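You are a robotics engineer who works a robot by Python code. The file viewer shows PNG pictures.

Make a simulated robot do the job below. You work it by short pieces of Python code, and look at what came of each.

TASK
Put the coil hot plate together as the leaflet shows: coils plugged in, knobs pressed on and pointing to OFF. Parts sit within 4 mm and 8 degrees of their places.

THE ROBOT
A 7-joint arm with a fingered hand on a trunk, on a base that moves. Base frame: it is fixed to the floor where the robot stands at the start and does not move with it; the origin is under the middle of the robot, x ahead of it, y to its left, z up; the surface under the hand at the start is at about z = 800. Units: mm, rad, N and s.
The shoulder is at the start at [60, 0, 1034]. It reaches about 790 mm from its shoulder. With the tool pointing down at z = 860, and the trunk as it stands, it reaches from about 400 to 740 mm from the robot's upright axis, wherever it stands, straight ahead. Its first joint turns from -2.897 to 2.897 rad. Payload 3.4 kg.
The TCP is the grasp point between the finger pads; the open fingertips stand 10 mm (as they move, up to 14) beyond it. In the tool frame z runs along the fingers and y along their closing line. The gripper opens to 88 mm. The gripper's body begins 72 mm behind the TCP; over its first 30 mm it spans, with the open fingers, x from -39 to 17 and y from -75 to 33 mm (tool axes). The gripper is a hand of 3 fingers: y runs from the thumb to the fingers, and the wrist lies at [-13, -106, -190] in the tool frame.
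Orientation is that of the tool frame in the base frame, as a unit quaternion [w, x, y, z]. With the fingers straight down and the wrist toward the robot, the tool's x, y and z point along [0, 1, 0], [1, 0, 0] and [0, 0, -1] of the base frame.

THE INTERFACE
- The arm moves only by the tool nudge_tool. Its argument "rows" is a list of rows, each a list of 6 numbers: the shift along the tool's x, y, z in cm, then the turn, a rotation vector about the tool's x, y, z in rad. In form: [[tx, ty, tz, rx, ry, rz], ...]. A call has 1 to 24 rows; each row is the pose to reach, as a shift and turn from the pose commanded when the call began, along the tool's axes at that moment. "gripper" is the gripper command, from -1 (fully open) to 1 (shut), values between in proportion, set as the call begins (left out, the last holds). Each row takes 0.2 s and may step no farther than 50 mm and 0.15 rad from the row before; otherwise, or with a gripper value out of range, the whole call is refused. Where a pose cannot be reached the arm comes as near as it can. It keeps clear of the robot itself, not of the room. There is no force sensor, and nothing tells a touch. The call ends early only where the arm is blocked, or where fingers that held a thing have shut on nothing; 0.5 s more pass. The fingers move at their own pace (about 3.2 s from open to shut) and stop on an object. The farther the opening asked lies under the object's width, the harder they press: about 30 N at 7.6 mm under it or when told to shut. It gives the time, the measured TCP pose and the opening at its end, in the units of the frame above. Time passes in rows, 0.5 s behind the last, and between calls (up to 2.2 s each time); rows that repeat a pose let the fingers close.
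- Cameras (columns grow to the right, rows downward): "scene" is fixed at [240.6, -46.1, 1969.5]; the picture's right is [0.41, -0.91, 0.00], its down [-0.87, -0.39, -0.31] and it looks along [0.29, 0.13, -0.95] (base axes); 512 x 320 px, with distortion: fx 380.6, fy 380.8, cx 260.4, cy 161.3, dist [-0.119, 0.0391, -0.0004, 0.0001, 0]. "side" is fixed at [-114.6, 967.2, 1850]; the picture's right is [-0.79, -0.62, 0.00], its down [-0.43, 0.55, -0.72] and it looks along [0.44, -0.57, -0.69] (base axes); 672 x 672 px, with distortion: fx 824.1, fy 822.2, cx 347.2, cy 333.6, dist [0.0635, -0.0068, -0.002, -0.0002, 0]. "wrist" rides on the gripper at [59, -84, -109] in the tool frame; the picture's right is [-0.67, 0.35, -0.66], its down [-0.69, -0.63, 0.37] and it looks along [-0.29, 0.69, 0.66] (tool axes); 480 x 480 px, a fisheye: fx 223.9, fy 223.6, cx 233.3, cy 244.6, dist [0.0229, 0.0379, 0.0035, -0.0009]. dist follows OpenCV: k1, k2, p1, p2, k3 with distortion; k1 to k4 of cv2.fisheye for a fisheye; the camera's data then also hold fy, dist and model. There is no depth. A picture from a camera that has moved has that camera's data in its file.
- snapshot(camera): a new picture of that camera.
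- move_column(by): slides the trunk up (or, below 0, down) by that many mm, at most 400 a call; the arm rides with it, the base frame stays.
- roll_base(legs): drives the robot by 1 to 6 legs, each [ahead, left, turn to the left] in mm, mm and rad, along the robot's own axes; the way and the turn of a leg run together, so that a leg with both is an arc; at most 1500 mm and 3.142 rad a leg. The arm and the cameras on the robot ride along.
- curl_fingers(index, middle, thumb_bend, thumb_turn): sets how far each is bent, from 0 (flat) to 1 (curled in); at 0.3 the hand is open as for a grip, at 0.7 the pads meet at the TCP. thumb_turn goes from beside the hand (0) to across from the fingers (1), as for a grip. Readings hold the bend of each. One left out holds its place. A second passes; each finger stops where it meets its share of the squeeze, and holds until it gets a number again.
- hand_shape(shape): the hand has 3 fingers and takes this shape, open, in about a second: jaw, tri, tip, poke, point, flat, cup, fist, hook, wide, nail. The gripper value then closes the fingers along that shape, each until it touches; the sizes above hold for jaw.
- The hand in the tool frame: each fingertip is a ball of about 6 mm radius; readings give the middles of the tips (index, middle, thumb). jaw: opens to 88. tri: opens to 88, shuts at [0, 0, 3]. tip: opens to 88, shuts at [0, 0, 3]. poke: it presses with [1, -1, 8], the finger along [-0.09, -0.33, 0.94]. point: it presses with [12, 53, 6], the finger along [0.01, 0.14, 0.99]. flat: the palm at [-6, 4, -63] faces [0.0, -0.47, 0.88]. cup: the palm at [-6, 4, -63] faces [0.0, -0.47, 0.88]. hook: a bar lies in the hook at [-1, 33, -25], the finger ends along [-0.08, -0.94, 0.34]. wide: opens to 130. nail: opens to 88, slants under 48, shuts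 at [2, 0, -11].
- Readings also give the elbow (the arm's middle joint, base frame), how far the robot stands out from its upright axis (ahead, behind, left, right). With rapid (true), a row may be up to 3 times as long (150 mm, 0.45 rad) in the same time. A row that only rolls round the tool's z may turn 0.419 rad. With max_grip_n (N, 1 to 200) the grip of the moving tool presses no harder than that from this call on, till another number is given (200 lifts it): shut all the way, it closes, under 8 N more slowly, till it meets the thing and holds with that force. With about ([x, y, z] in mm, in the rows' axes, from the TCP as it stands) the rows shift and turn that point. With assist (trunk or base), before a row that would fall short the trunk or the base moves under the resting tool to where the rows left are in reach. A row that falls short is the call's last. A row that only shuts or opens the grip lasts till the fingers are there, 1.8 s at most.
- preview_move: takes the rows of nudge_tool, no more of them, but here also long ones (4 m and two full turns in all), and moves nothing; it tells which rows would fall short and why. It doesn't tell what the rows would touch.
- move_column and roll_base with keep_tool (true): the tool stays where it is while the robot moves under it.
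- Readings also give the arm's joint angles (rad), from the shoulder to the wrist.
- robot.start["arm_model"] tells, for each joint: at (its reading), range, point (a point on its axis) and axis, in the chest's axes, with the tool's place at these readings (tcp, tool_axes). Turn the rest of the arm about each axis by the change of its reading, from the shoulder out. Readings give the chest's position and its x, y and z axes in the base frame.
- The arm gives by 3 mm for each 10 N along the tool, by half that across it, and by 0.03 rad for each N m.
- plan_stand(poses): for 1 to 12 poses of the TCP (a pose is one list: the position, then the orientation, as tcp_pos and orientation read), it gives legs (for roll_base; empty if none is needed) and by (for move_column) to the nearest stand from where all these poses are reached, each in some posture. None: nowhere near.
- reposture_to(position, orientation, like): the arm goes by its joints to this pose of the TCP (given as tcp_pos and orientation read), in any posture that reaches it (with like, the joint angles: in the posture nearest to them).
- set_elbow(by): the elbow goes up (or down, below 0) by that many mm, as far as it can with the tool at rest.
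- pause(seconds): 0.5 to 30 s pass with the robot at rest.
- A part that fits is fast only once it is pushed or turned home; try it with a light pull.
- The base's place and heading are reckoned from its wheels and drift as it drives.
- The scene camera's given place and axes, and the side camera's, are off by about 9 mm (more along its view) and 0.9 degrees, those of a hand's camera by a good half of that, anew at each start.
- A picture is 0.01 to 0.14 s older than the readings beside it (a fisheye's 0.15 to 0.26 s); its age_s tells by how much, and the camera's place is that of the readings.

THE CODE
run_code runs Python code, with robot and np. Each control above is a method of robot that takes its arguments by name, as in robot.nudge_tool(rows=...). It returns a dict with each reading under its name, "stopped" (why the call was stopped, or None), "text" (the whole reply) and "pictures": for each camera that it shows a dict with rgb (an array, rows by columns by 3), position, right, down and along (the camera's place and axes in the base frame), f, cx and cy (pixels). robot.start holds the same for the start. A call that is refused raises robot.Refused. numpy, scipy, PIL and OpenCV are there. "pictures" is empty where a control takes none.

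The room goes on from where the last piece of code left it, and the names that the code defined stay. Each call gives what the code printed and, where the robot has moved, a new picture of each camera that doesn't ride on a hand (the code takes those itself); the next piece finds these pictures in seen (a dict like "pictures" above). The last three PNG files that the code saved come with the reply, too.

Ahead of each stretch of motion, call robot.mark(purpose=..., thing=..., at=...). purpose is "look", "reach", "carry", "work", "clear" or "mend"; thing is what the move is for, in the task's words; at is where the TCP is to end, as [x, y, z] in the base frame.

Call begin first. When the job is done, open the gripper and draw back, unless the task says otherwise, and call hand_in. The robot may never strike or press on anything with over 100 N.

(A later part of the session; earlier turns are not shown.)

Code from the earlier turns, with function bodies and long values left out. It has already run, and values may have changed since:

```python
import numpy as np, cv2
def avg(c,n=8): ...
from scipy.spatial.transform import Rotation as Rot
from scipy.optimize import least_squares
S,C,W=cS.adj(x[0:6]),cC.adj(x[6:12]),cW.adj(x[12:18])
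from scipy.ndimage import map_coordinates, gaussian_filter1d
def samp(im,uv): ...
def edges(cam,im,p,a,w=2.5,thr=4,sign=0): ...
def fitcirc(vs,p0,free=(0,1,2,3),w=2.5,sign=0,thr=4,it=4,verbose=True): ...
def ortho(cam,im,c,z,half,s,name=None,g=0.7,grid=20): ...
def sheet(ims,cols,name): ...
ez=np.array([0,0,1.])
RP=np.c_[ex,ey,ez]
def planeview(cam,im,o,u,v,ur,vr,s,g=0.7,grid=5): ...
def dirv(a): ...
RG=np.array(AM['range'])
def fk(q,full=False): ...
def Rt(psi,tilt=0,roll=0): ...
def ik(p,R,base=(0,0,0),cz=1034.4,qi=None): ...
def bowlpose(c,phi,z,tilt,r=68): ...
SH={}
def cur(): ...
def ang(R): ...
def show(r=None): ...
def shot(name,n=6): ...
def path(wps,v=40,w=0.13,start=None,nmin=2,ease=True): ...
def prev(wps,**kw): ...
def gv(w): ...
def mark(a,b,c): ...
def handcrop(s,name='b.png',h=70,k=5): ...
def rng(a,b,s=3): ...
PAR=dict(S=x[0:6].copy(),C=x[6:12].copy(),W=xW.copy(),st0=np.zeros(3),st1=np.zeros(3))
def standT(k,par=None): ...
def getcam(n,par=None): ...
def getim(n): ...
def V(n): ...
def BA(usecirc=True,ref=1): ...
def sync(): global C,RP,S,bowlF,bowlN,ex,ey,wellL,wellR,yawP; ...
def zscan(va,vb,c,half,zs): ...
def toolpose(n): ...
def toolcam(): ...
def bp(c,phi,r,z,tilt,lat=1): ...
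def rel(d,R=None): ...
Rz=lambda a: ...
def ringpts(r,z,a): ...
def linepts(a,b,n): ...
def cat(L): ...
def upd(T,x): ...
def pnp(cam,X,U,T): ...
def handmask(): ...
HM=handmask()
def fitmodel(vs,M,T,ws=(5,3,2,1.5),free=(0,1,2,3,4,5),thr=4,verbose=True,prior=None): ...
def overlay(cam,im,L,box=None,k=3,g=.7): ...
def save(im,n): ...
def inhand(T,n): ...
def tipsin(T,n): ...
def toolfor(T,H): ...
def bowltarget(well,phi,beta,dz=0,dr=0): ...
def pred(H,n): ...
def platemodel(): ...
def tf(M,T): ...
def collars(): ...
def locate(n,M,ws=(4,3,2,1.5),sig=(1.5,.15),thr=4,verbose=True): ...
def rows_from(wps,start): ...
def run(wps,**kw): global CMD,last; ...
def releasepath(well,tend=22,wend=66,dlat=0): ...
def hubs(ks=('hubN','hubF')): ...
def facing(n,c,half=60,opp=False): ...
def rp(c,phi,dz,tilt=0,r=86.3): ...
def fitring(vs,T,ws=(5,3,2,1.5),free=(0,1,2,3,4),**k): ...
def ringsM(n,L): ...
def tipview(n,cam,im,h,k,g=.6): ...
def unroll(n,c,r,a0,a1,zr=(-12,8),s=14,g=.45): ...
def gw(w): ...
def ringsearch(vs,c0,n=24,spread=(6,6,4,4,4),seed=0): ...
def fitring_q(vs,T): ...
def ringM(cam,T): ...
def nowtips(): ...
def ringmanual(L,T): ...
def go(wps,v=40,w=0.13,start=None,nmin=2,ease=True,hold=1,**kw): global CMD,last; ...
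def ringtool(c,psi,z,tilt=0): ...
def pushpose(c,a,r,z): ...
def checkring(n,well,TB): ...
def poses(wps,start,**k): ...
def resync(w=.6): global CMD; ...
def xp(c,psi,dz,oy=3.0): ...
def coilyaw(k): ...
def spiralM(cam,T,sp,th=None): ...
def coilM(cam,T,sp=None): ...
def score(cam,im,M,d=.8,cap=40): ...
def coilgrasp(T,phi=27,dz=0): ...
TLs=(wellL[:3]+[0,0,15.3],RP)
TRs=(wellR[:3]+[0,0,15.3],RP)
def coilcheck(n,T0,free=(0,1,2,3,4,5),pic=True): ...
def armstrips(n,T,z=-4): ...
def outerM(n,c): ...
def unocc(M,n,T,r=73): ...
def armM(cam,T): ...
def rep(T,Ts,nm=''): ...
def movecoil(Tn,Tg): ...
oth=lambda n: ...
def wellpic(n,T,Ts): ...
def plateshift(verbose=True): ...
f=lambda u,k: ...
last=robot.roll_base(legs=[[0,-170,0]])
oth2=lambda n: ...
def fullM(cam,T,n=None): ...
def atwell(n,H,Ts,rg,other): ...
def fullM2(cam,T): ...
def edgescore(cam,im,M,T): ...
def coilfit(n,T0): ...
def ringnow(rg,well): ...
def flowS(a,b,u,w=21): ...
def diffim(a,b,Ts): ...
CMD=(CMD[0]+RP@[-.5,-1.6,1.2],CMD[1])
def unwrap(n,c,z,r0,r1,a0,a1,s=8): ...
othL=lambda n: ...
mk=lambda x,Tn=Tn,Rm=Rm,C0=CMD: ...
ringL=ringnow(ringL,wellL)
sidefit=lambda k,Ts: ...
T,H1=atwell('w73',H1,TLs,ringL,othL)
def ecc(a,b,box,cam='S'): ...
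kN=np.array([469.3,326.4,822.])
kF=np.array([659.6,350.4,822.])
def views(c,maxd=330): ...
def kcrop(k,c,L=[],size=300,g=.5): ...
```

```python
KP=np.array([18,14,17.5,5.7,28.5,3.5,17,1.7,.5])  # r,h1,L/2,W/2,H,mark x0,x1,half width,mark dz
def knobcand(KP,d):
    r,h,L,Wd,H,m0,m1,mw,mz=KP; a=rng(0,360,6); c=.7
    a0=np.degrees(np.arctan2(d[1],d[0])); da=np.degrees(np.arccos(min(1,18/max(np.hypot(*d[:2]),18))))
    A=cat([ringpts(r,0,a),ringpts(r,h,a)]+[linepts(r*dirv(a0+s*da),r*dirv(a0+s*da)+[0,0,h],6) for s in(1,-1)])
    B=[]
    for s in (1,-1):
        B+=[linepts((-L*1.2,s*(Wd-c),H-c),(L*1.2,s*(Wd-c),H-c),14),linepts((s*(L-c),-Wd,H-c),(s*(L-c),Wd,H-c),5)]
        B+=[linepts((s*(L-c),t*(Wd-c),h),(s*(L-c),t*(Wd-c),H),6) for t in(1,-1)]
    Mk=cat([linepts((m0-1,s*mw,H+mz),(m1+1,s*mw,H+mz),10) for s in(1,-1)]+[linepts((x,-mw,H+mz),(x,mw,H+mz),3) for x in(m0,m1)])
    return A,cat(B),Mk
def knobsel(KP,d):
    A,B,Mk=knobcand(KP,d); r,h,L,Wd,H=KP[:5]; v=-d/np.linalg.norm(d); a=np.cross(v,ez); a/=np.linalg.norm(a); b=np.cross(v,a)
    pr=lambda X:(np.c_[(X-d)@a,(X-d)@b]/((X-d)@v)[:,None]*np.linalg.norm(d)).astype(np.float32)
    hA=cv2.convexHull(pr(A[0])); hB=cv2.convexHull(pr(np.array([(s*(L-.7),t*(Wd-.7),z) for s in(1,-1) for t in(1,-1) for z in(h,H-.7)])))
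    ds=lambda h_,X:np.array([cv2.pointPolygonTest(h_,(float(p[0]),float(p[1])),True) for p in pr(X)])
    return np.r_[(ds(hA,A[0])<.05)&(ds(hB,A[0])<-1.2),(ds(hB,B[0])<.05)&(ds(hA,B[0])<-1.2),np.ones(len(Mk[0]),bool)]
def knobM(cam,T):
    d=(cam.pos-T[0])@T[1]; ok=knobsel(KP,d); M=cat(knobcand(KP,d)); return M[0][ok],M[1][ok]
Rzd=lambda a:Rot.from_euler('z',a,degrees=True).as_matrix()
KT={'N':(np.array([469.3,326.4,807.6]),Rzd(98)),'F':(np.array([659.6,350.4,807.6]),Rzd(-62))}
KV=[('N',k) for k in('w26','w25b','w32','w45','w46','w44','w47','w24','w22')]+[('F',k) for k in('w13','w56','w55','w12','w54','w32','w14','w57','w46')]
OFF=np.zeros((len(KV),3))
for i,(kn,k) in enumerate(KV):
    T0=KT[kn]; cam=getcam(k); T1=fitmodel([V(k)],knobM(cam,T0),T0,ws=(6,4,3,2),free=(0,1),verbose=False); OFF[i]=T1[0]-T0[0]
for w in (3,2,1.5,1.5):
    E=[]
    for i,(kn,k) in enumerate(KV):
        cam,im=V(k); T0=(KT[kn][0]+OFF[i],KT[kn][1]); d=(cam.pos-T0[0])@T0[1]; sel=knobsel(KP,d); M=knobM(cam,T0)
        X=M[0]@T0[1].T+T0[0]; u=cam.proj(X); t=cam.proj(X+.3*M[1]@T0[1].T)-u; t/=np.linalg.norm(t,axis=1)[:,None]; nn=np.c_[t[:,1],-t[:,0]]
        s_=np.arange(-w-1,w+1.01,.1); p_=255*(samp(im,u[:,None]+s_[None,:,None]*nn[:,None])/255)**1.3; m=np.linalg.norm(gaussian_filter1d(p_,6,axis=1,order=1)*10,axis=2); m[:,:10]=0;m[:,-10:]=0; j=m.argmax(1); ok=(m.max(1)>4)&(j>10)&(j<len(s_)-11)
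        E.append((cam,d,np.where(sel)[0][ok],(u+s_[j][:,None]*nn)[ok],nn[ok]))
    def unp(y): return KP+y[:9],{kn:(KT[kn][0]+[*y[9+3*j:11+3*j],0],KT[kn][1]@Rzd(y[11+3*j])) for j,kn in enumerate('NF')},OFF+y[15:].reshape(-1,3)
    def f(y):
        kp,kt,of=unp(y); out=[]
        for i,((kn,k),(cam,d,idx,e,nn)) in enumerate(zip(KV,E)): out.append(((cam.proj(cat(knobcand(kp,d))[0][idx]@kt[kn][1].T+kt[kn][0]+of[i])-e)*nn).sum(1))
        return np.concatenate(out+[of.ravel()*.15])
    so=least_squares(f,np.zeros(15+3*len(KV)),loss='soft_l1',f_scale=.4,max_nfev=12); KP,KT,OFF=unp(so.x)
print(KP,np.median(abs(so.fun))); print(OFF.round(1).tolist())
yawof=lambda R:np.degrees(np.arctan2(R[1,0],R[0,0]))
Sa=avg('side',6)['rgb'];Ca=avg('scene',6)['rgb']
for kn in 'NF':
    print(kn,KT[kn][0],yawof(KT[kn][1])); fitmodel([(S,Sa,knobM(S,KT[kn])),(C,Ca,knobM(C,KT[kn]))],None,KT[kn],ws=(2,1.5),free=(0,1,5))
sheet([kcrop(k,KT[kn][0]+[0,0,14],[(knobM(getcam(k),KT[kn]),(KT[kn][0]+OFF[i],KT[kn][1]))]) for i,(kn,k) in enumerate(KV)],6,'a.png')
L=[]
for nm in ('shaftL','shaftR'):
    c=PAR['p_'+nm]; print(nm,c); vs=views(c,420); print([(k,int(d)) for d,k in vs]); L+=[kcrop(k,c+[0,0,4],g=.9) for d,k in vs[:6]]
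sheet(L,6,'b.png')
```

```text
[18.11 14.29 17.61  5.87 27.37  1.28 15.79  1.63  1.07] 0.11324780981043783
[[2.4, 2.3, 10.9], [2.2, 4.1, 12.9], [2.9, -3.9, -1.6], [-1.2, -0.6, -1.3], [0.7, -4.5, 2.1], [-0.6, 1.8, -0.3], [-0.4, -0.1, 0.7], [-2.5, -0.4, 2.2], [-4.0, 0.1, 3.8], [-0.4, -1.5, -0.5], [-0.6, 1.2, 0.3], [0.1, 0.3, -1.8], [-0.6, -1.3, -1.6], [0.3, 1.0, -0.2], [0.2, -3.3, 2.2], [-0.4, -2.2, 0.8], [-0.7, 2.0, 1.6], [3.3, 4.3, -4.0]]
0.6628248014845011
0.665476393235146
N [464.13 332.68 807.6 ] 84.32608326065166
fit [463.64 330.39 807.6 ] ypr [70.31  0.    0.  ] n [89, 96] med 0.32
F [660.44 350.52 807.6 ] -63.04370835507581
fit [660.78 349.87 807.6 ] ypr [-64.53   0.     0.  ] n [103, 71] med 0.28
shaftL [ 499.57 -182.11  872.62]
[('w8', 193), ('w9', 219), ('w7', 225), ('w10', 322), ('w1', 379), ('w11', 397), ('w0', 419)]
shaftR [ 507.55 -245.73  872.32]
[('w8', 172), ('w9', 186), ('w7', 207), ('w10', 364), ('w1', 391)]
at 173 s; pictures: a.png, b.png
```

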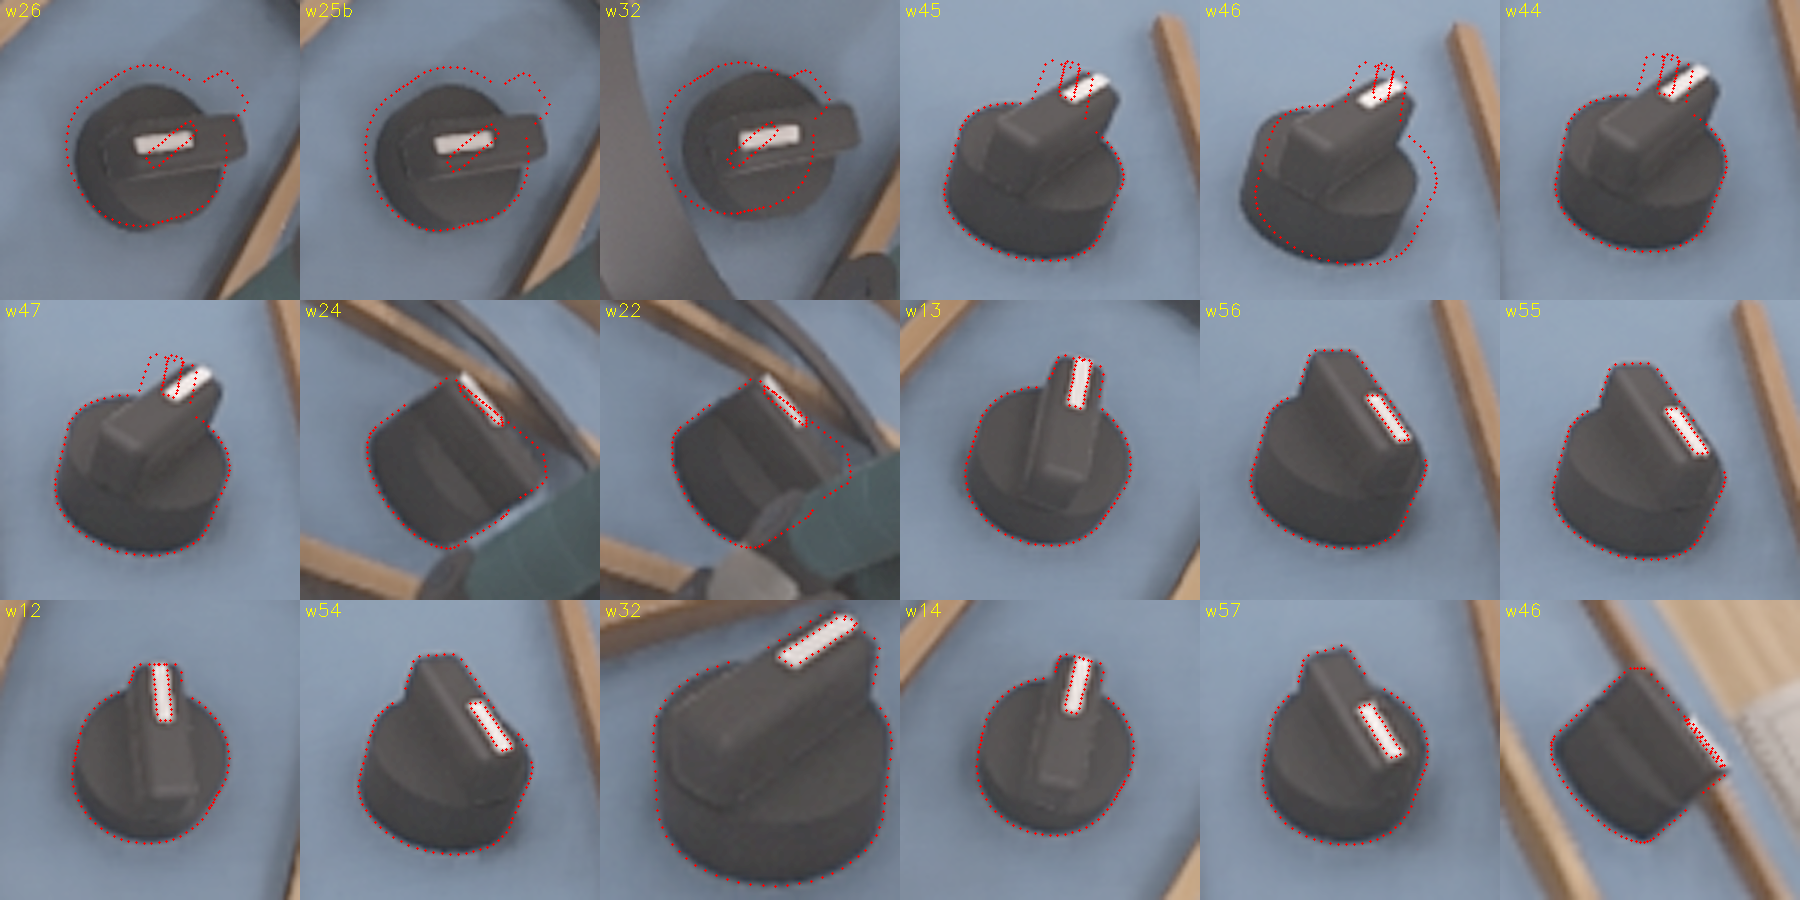

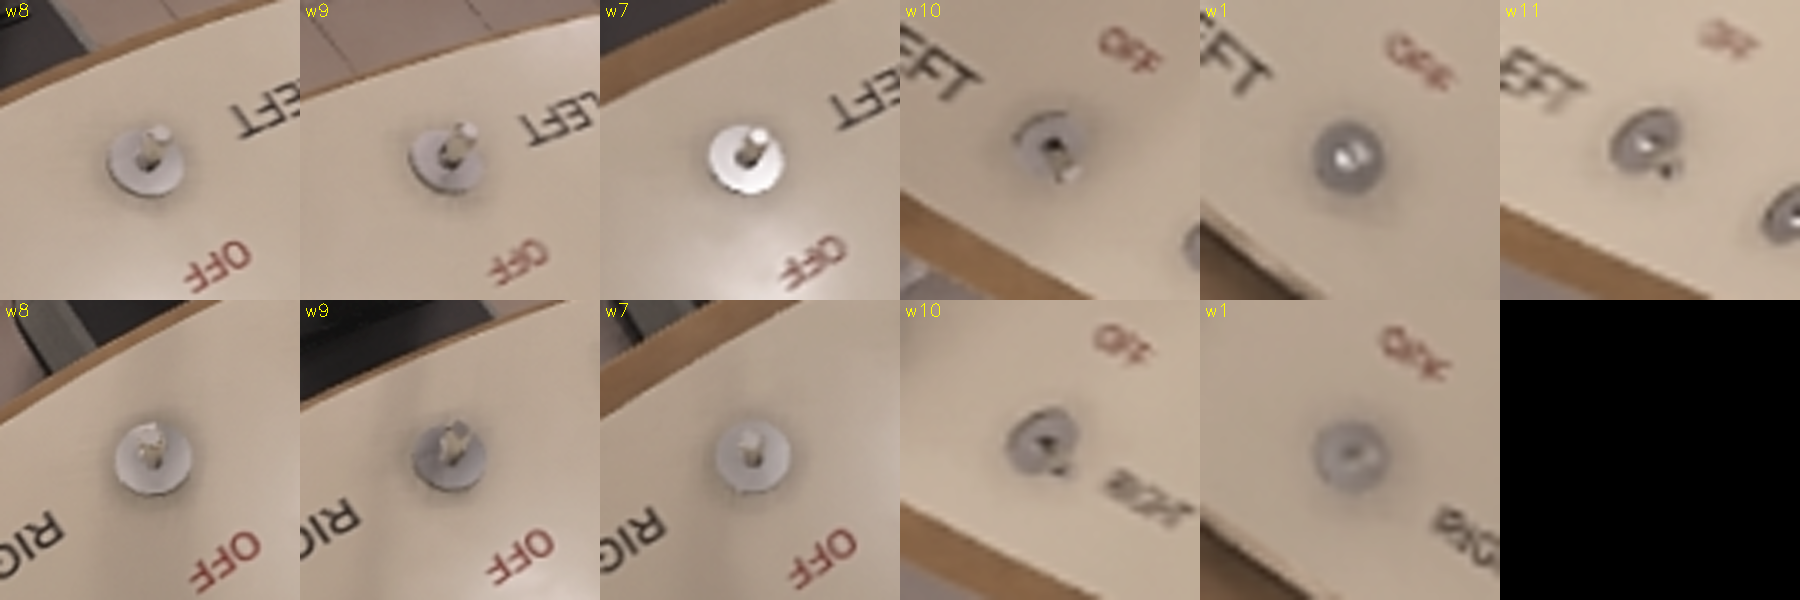

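```python
KP=np.array([18.0,14.2,17.6,5.85,27.6,1.3,15.8,1.65,.85])
T0=(np.array([463.6,330.6,807.6]),Rzd(55)); L=[]; ys=[]
for k in ('w26','w25b','w32','w45','w44','w47'):
    T1=T0
    for ws in ((6,4,3),(3,2,1.5)): T1=fitmodel([V(k)],knobM(getcam(k),T1),T1,ws=ws,free=(0,1,5),verbose=ws[0]==3)
    L.append(kcrop(k,T1[0]+[0,0,14],[(knobM(getcam(k),T1),T1)])); ys.append(yawof(T1[1]))
KT['N']=(T0[0],Rzd(np.median(ys)))
KT['N']=fitmodel([(S,Sa,knobM(S,KT['N'])),(C,Ca,knobM(C,KT['N']))],None,KT['N'],ws=(2,1.5),free=(0,1))
KT['F']=fitmodel([(S,Sa,knobM(S,KT['F'])),(C,Ca,knobM(C,KT['F']))],None,KT['F'],ws=(2,1.5),free=(0,1))
sheet(L,6,'a.png')
L=[]
for nm in ('shaftL','shaftR'):
    c=PAR['p_'+nm]*[1,1,0]+[0,0,870.65]
    for cam,im in [V('w8'),V('w9'),V('w7'),V('w10'),(S,Sa)]:
        d=(c-cam.pos)*[1,1,0]; d/=np.linalg.norm(d); L.append(planeview(cam,im,c,np.cross(d,ez),ez,(-15,15),(-10,30),11,g=1.2,grid=5)); print(nm,np.degrees(np.arctan2(np.hypot(*(c-cam.pos)[:2]),cam.pos[2]-885)).round(0))
sheet(L,5,'b.png')
```

```text
fit [462.   330.22 807.6 ] ypr [58.14  0.    0.  ] n [84] med 0.1
fit [461.98 330.21 807.6 ] ypr [58.05  0.    0.  ] n [84] med 0.1
fit [462.   326.66 807.6 ] ypr [56.31  0.    0.  ] n [102] med 0.22
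fit [462.62 330.34 807.6 ] ypr [56.95  0.    0.  ] n [108] med 0.1
fit [463.42 334.16 807.6 ] ypr [56.67  0.    0.  ] n [103] med 0.11
fit [463.79 333.38 807.6 ] ypr [56.99  0.    0.  ] n [102] med 0.19
fit [463.69 330.33 807.6 ] ypr [56.97  0.    0.  ] n [76, 104] med 0.23
fit [660.75 349.81 807.6 ] ypr [-63.04   0.     0.  ] n [105, 74] med 0.24
shaftL 37.0
shaftL 46.0
shaftL 30.0
shaftL 40.0
shaftL 53.0
shaftR 24.0
shaftR 34.0
shaftR 18.0
shaftR 48.0
shaftR 55.0
at 173 s; pictures: a.png, b.png
```

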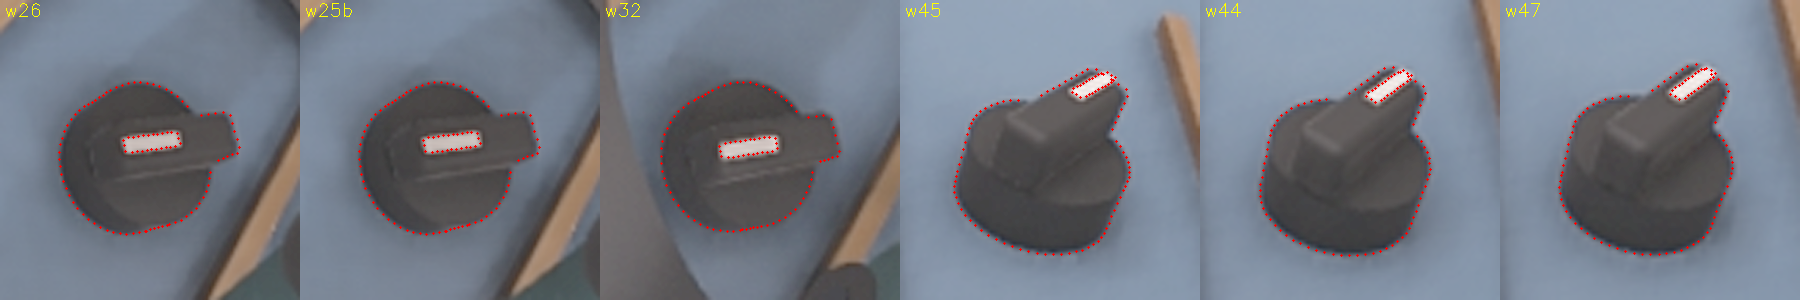

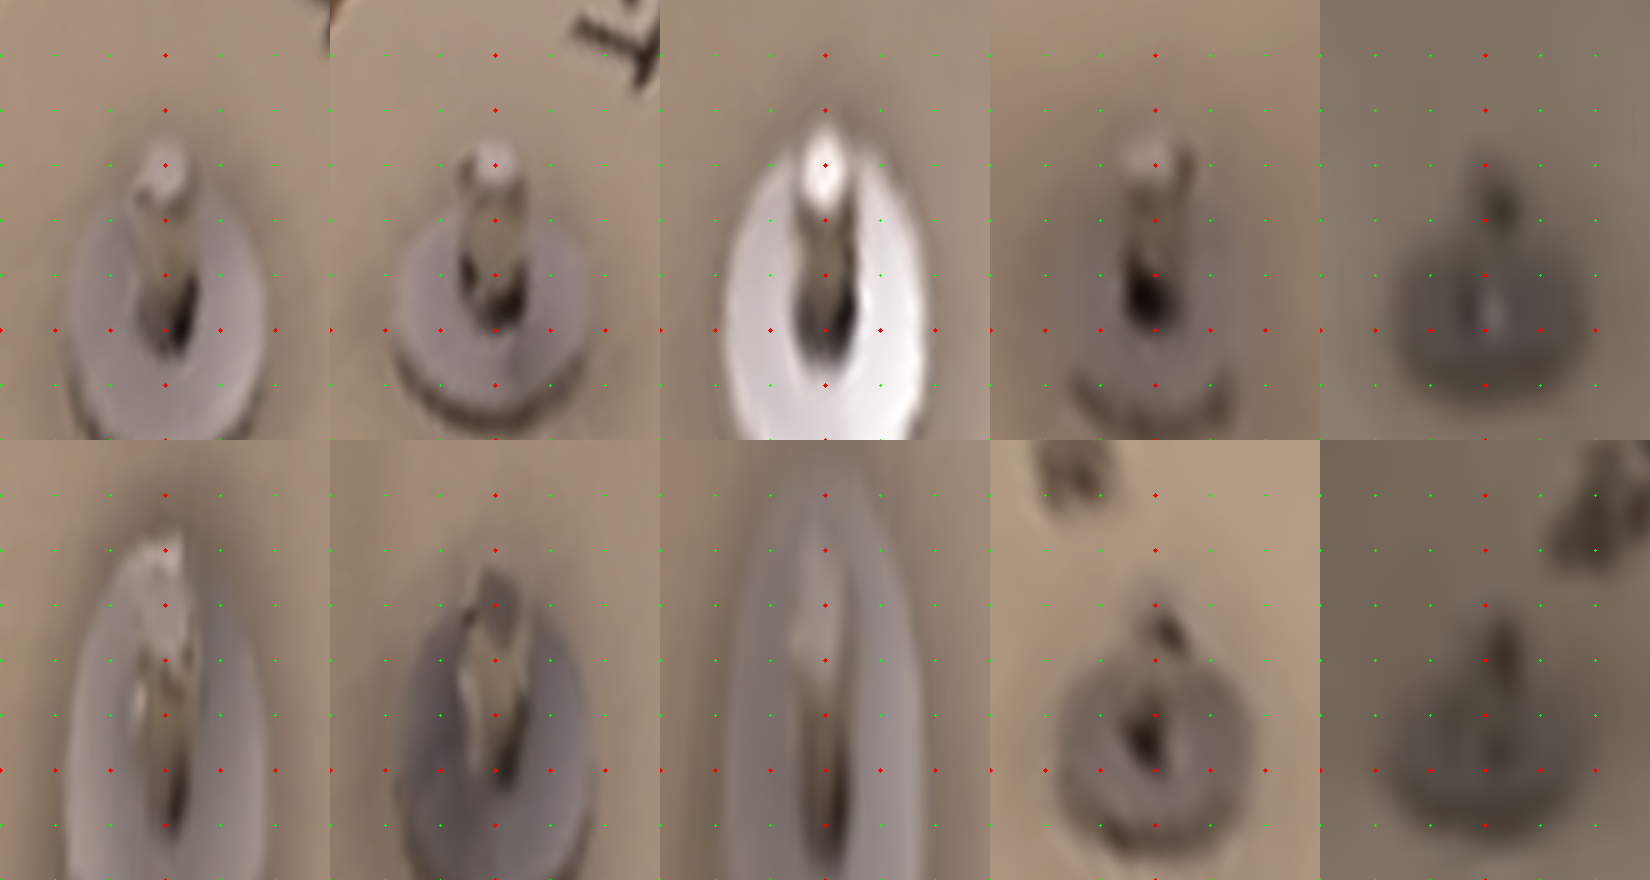

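```python
def knobgrasp(T,sg):
    R=Rt(yawof(T[1])+sg*90); return T[0]+1.1*R[:,0]+[0,0,24.4],R
seat={k:(np.r_[PAR['p_shaft'+k][:2],873.2],RP) for k in 'LR'}
GN=knobgrasp(KT['N'],-1); GF=knobgrasp(KT['F'],1); up=lambda G,z:(G[0]+[0,0,z],G[1])
for a,b in ('RL','LR'):
    PN=knobgrasp(seat[a],-1); PF=knobgrasp(seat[b],1)
    sN=[up(GN,70),GN,up(GN,100),up(PN,40),up(PN,-10),up(PN,30)]; sF=[up(GF,70),GF,up(GF,100),up(PF,40),up(PF,-10),up(PF,30)]
    for nm,sq in (('N first',sN+sF),('F first',sF+sN)):
        print('N->',a,nm,robot.preview_move(rows=rows_from([rel([0,0,30])]+sq,CMD))['text'].split('\n')[:-1])
bs=(114.5,-71,.125); q=np.array(last['joint angles'])
for nm,G in (('GN',GN),('PNR',knobgrasp(seat['R'],-1)),('PNL',knobgrasp(seat['L'],-1))): q,e=ik(*G,bs,qi=q); print(nm,q,round(e,2))
q=np.array(last['joint angles'])
for nm,G in (('GF',GF),('PFL',knobgrasp(seat['L'],1)),('PFR',knobgrasp(seat['R'],1))): q,e=ik(*G,bs,qi=q); print(nm,q,round(e,2))
print(RG)
```

```text
N-> R N first ['every row is in reach']
N-> R F first ['every row is in reach']
N-> L N first ['every row is in reach']
N-> L F first ['every row is in reach']
GN [-0.7   0.9   0.48  1.39 -1.06  1.32  2.26] 0.01
PNR [ 0.16  0.17 -0.22  2.2  -0.91  0.73  1.88] 0.0
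PNL [ 0.05  0.11 -0.13  2.27 -0.88  0.85  2.03] 0.0
GF [-0.24  1.18  0.76  1.01 -1.27  0.7   0.88] 0.01
PFL [ 1.64  1.05  1.35  1.76 -0.41  1.35 -1.75] 0.06
PFR [ 1.6   1.11  1.29  1.52 -0.45  1.51 -1.87] 0.0
[[-2.86  2.86]
 [-1.47  2.06]
 [-2.57  2.57]
 [ 0.03  2.57]
 [-2.86  2.86]
 [-2.01  2.01]
 [-3.    3.  ]]
at 173 s; pictures: scene, side
```

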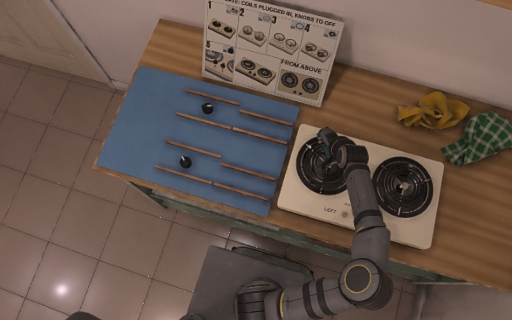

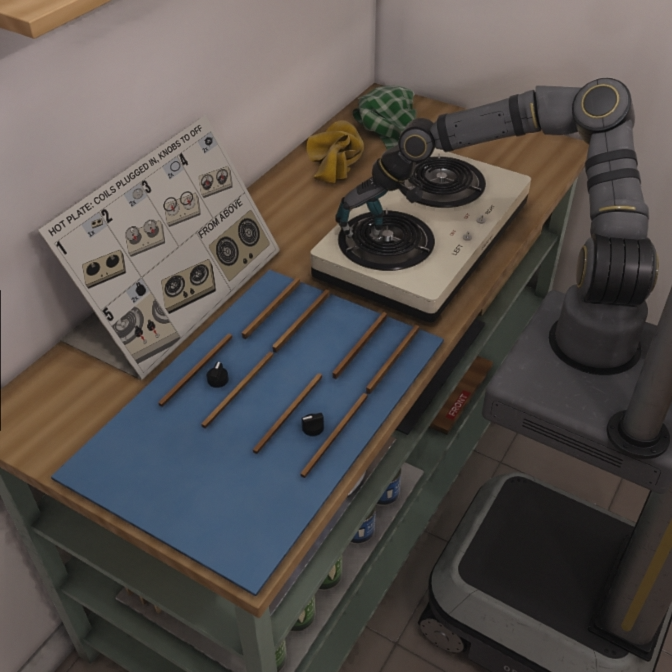

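```python
p0,R0=mk(2.0)
mark('clear','coil',p0+[0,0,16])
run([(p0+[0,0,z],R0) for z in [0,.2,.6,2,7,16]],gripper=gw(52))
assert last['grip_width']>46 and not last['stopped']
s=shot('w74',2); s['S']=avg('side',4)['rgb']; sidefit('w74',TLs)
d=(fitmodel([(S,s['S'],coilM(S,TLs))],None,(TLs[0]+[0,0,.4],RP),ws=(2,1.5),free=(0,1),verbose=False)[0]-TLs[0])@RP; assert d[0]>-.7
PAR['st3'][:2]+=[.6,.8]; CMD=(CMD[0]+RP@[.3,1.8,0],CMD[1])
mark('reach','knob',GF[0])
go([(CMD[0]+[0,25,16],R0),(np.array([660,290,895.]),GF[1]),up(GF,28)],v=40,hold=3,gripper=gw(30))
def knobcheck(n,T0,free=(0,1,2,5),ws0=(6,4,3),new=True):
    if new: s=shot(n,4)
    cam,im=V(n); T=T0
    for ws,fr in ((ws0,(0,1)),((3,2,1.5),free),((2,1.5,1.2),free)): T=fitmodel([V(n)],knobM(cam,T),T,ws=ws,free=fr,verbose=ws[0]==2)
    p,R=toolpose(n); print('tips',((p+np.array(SH[n]['r']['fingertips'])@R.T-T[0])@T[1]).round(1).tolist(),'tcp',p,ang(R),'tcp-cmd',p-CMD[0])
    u=cam.proj(T[0]+[0,0,14])[0].astype(int)
    sheet([overlay(cam,im,[(knobM(cam,T),T)],(u[0]-60,u[1]-70,u[0]+80,u[1]+60),6,.6),tipview(n,S,SH[n]['S'],48,8)],2,'a.png'); return T
T=knobcheck('w75',KT['F'])
Sa=avg('side',4)['rgb'];Ca=avg('scene',4)['rgb']; SH['w75']['S']=Sa; SH['w75']['C']=Ca
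for Ts in (TLs,TRs): rep(fitmodel([(S,Sa,coilM(S,Ts)),(C,Ca,coilM(C,Ts))],None,Ts,ws=(2,1.5),free=(0,1,2),verbose=False),Ts,'coil')
```

```text
t 174.9 tcp [663.8 -53.2 902.3] ang [39.07  0.98 -0.34] w 54.7 stop None
  q [ 1.18  0.96  1.27  1.72 -0.76  0.64 -0.34] tips [[5.5, 31.9, 3.9], [-9.2, 32.2, 3.0], [0.7, -34.0, 3.2]] bend [0.46 0.46 0.44 1.  ] chest [ 112.6  -70.9 1033.7]
0.6036066434350937
w74 hub [ 0.1  -0.24  0.4 ] tip [ 0.1  -0.24  0.4 ] ypr [0. 0. 0.] armz [0.4 0.4 0.4]
t 178.5 tcp [660.4 349.4 857.1] ang [26.91  0.08 -0.32] w 30.2 stop None
  q [-0.27  1.09  0.66  1.02 -1.11  0.69  0.81] tips [[5.0, 20.9, 3.4], [-9.3, 21.7, 4.2], [-0.2, -22.9, 1.7]] bend [0.56 0.56 0.56 1.  ] chest [ 112.5  -70.1 1032.9]
fit [660.68 348.35 809.64] ypr [-60.19   0.     0.  ] n [45] med 0.1
tips [[-6.0, 23.4, 44.7], [8.3, 23.5, 44.0], [-3.0, -20.6, 46.4]] tcp [661.58 351.27 857.76] [27.04 -0.08 -0.43] tcp-cmd [ 1.34  0.47 -2.24]
0.6027013707661839
0.6031433633825782
coil hub [ 0.63 -0.08  0.13] tip [ 0.63 -0.08  0.13] ypr [0. 0. 0.] armz [0.13 0.13 0.13]
coil hub [ 0.97 -1.05  0.49] tip [ 0.97 -1.05  0.49] ypr [0. 0. 0.] armz [0.49 0.49 0.49]
at 179 s; pictures: scene, side, a.png
```

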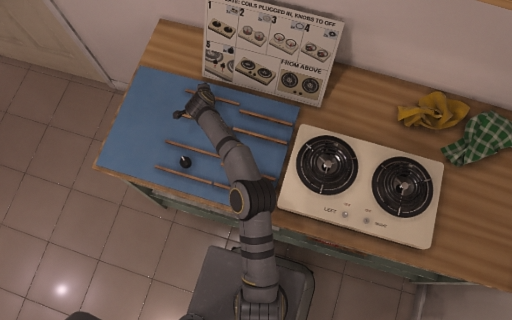

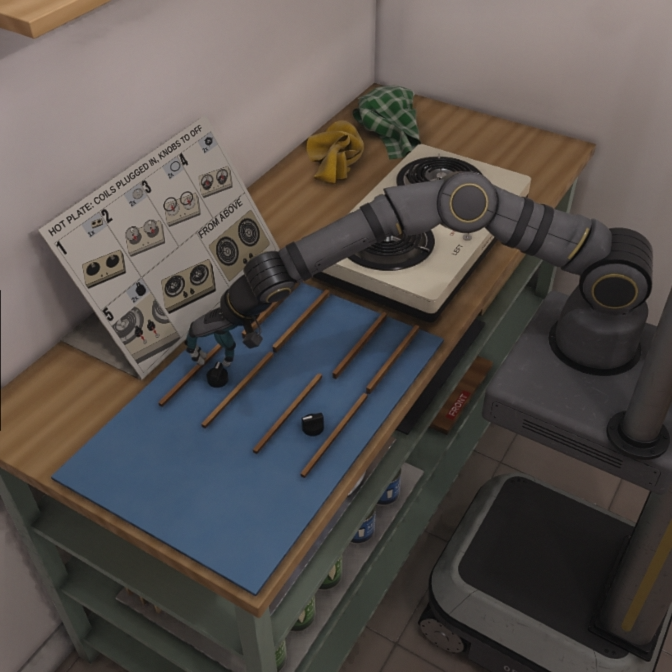

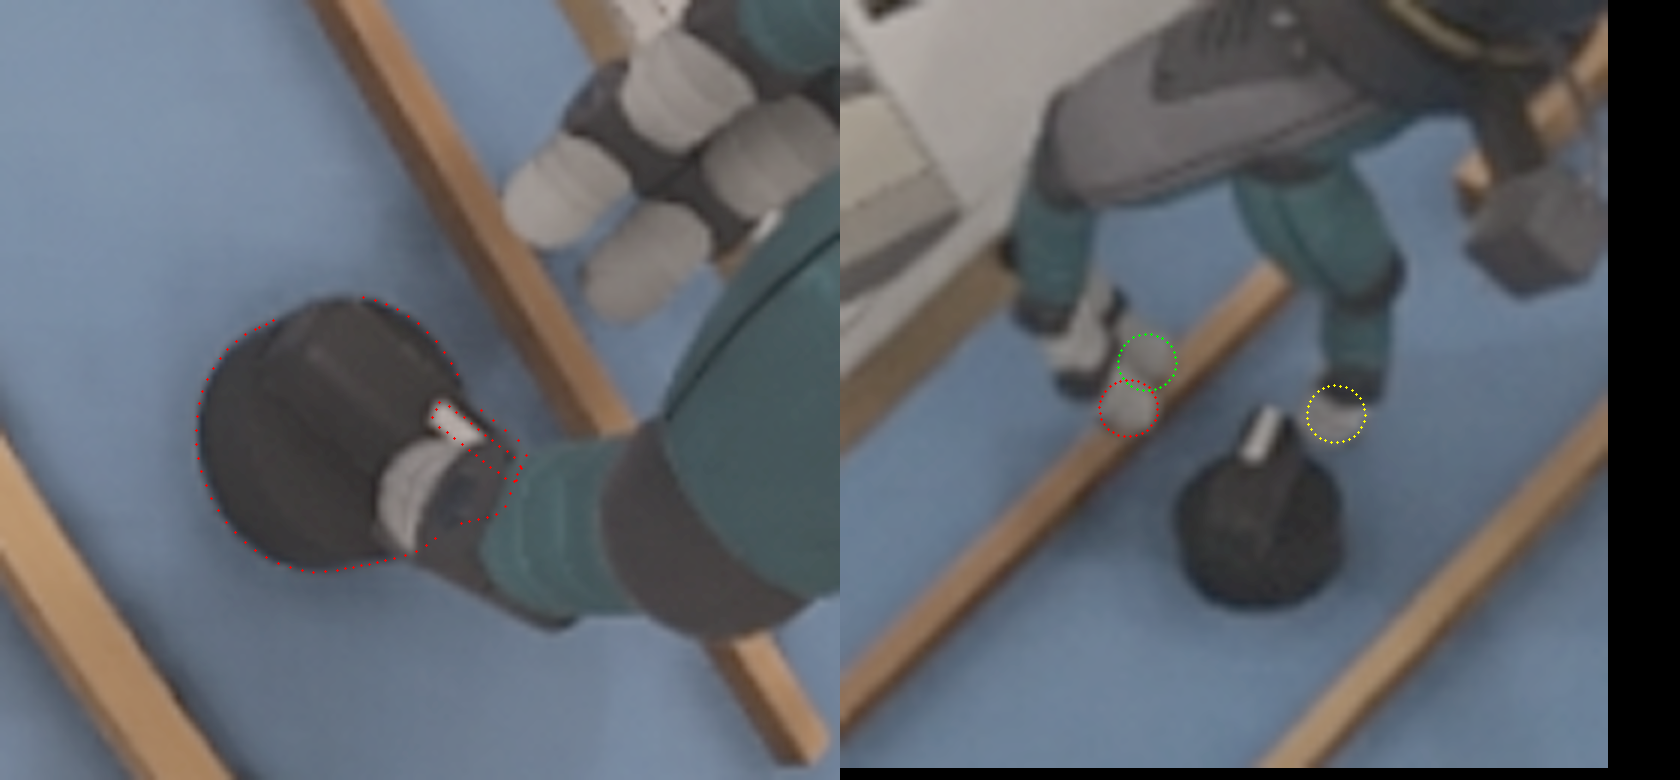

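```python
T=knobcheck('w75',KT['F'],free=(0,1),new=False)
p,R=toolpose('w75'); g=knobgrasp(((T[0]+KT['F'][0])/2,T[1]),1); d=g[0]-p; print(d)
tgt=rel(d); mark('reach','knob',g[0])
go([rel(d*[1,1,.5]),tgt],v=10,hold=2)
T=knobcheck('w76',KT['F'],free=(0,1))
```

```text
fit [661.72 348.18 807.6 ] ypr [-63.04   0.     0.  ] n [44] med 0.2
tips [[-7.8, 22.2, 46.8], [6.5, 23.0, 46.1], [-2.6, -21.6, 48.4]] tcp [661.58 351.27 857.76] [27.04 -0.08 -0.43] tcp-cmd [ 1.34  0.47 -2.24]
[ -0.85  -1.29 -25.76]
t 179.8 tcp [660.1 345.  832.1] ang [26.91  0.08 -0.32] w 30.2 stop None
  q [-0.28  1.11  0.62  1.04 -1.13  0.64  0.85] tips [[5.0, 20.9, 3.4], [-9.3, 21.7, 4.2], [-0.2, -22.9, 1.7]] bend [0.56 0.56 0.56 1.  ] chest [ 112.5  -70.  1032.9]
fit [659.75 350.15 807.6 ] ypr [-63.04   0.     0.  ] n [30] med 0.09
tips [[-3.1, 21.0, 21.7], [11.2, 21.8, 21.0], [2.1, -22.8, 23.4]] tcp [660.7  348.48 832.69] [27.   -0.02 -0.35] tcp-cmd [ 1.3  -1.02 -1.55]
at 180 s; pictures: scene, side, a.png
```

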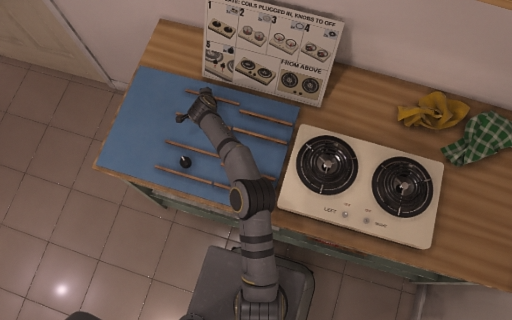

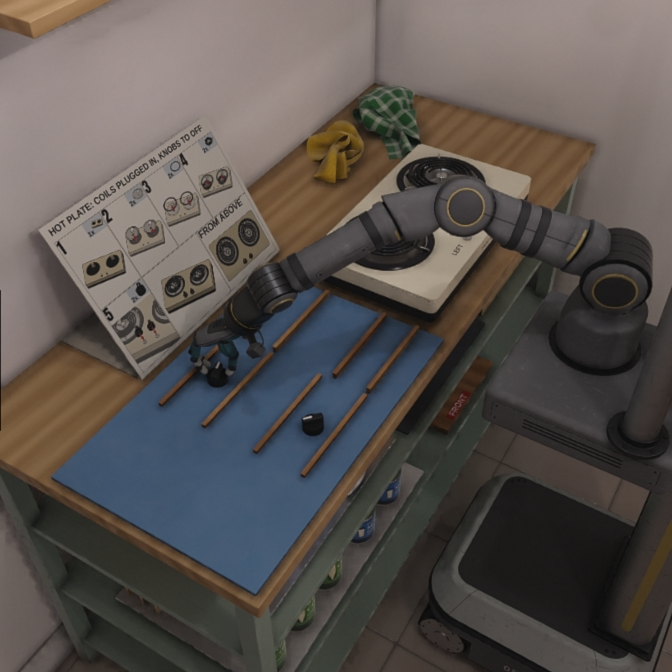

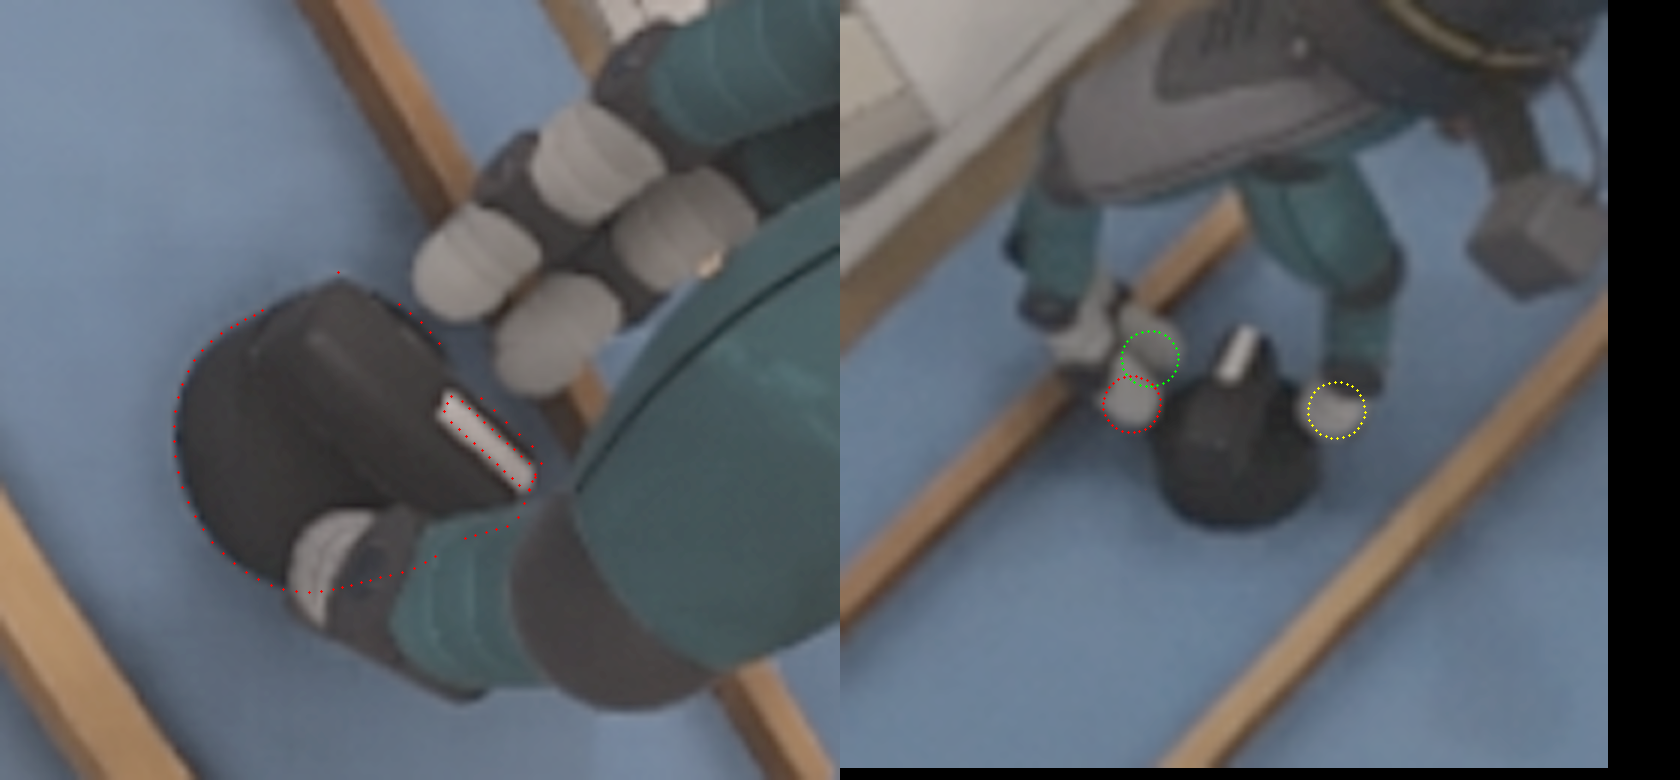

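```python
tgt=rel(KT['F'][1]@np.array([-2.6,.3,-.3])); mark('reach','knob',GF[0])
run([tgt]*5,gripper=1.0,max_grip_n=12)
HM0=HM.copy(); HM1=np.ones_like(HM)
def knobMv(n,T):
    cam=getcam(n); M=knobM(cam,T); p,R=toolpose(n); t=cam.proj(p+np.array(SH[n]['r']['fingertips'])@R.T); u=cam.proj(M[0]@T[1].T+T[0]); ok=np.ones(len(u),bool)
    def sd(a,b): v=b-a; k=np.clip((u-a)@v/(v@v),0,1); return np.linalg.norm(u-a-k[:,None]*v,axis=1)
    top=M[0][:,2]>26.5
    ok&=sd(t[2],t[2]+[8,1])>13; ok&=sd(t[2]+[10,1],np.array([255,318.]))>18
    for i in (0,1): ok&=(sd(t[i],t[i]+[25,-18])>11.5)|(M[0][:,2]>28)
    return M[0][ok],M[1][ok]
def knobfit(n,T0,free=(0,1,2,3,4,5),ws0=(6,4,3),fixed=False):
    global HM
    HM=HM1; T=T0
    try:
        for ws,fr in ((ws0,(0,1)),((3,2,1.5),free),((2,1.5,1.2),free)):
            vs=[(*V(n),knobMv(n,T))]+([(S,SH[n]['S'],knobM(S,T))] if fixed else [])
            T=fitmodel(vs,None,T,ws=ws,free=fr,verbose=ws[0]==2)
    finally: HM=HM0
    return T
def knobpic(n,T,L=[],name='a.png'):
    cam,im=V(n); p,R=toolpose(n); print('tips',((p+np.array(SH[n]['r']['fingertips'])@R.T-T[0])@T[1]).round(1).tolist(),'tcp',p,ang(R),'tcp-cmd',p-CMD[0],'inhand',inhand(T,n)[0])
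    u=cam.proj(T[0]+[0,0,14])[0].astype(int); us=S.proj(T[0]+[0,0,14])[0].astype(int)
    sheet([overlay(cam,im,[(knobMv(n,T),T)]+L,(u[0]-70,u[1]-70,u[0]+70,u[1]+60),6,.6),overlay(S,SH[n]['S'],[(knobM(S,T),T)]+L,(us[0]-30,us[1]-35,us[0]+30,us[1]+30),12,.6)],2,name)
s=shot('w77',4); T76=knobfit('w76',T); T=knobfit('w77',KT['F']); knobpic('w77',T)
```

```text
t 181.4 tcp [660.1 347.8 832.7] ang [26.91  0.08 -0.32] w 13.8 stop None
  q [-0.28  1.12  0.62  1.03 -1.13  0.64  0.86] tips [[5.0, 4.6, 3.5], [-9.0, 13.6, 3.1], [0.2, -15.9, 2.1]] bend [0.7  0.63 0.61 1.  ] chest [ 112.5  -70.  1032.9]
fit [660.27 350.21 807.02] ypr [-62.53  -0.46   0.9 ] n [58] med 0.09
fit [653.97 348.77 810.42] ypr [-81.37  -1.41   2.45] n [39] med 0.05
tips [[-7.6, 10.1, 17.5], [2.8, 23.1, 17.2], [3.4, -7.8, 19.4]] tcp [660.17 351.64 831.64] [26.99 -0.07 -0.33] tcp-cmd [ 1.68 -0.32 -2.29] inhand [ 0.37 -6.85 21.22]
at 181 s; pictures: scene, side, a.png
```

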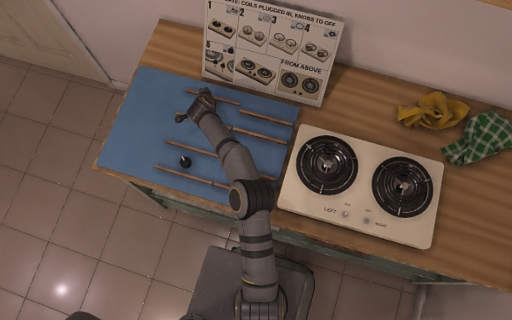

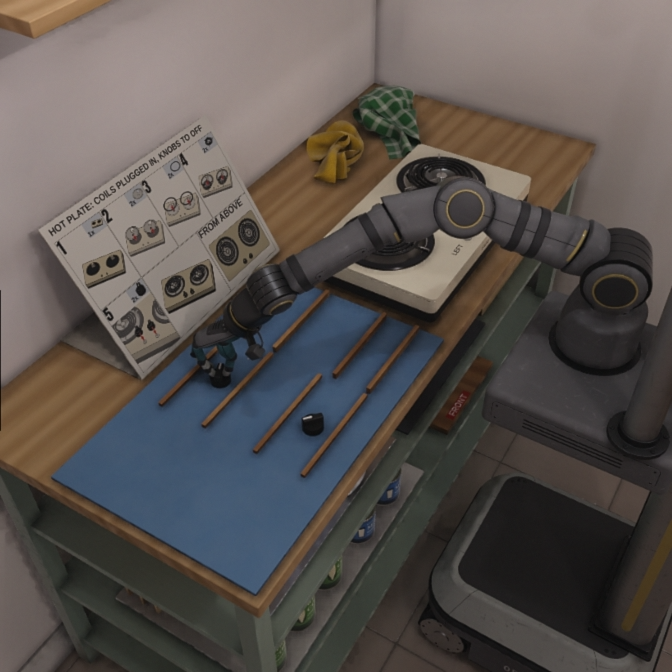

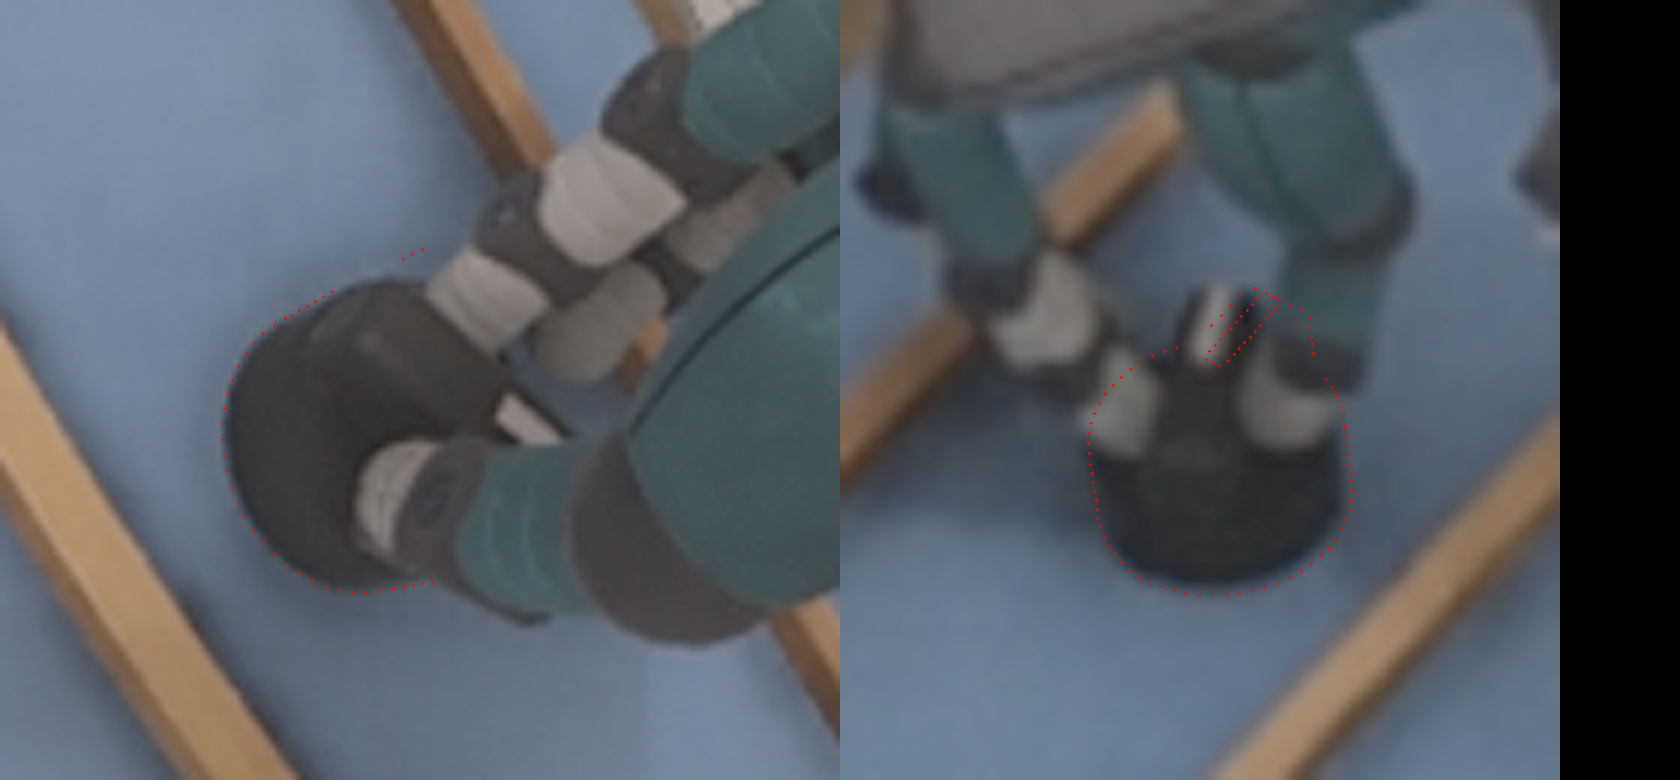

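```python
def knobsearch(n,T0,yaws=(-10,0,10),free=(0,1,2,3,4,5),sp=3):
    global HM
    HM=HM1; out=[]; cam,im=V(n)
    try:
        for y in yaws:
            for dx,dy in ((0,0),(sp,0),(-sp,0),(0,sp),(0,-sp)):
                T=(T0[0]+[dx,dy,0],T0[1]@Rzd(y))
                for ws,fr in (((4,3),(0,1)),((3,2),(0,1,5)),((2,1.5,1.2),free)): T=fitmodel([(cam,im,knobMv(n,T))],None,T,ws=ws,free=fr,verbose=False)
                out.append((edgescore(cam,im,knobMv(n,T),T),T))
    finally: HM=HM0
    out.sort(key=lambda a:-a[0]); T=out[0][1]; print('knob',T[0],Rot.from_matrix(T[1]).as_euler('ZYX',degrees=True),[round(o[0],2) for o in out[:4]]); return T
T=knobsearch('w77',(KT['F'][0]+[-5,-1,0],KT['F'][1]@Rzd(10))); knobpic('w77',T)
```

```text
knob [654.71 348.69 808.06] [-58.11   0.36  -1.  ] [np.float64(6.84), np.float64(6.8), np.float64(6.8), np.float64(6.79)]
tips [[-4.3, 10.8, 20.2], [10.4, 18.6, 20.9], [-1.3, -10.0, 21.3]] tcp [660.17 351.64 831.64] [26.99 -0.07 -0.33] tcp-cmd [ 1.68 -0.32 -2.29] inhand [-0.02 -6.23 23.58]
at 181 s; pictures: a.png
```

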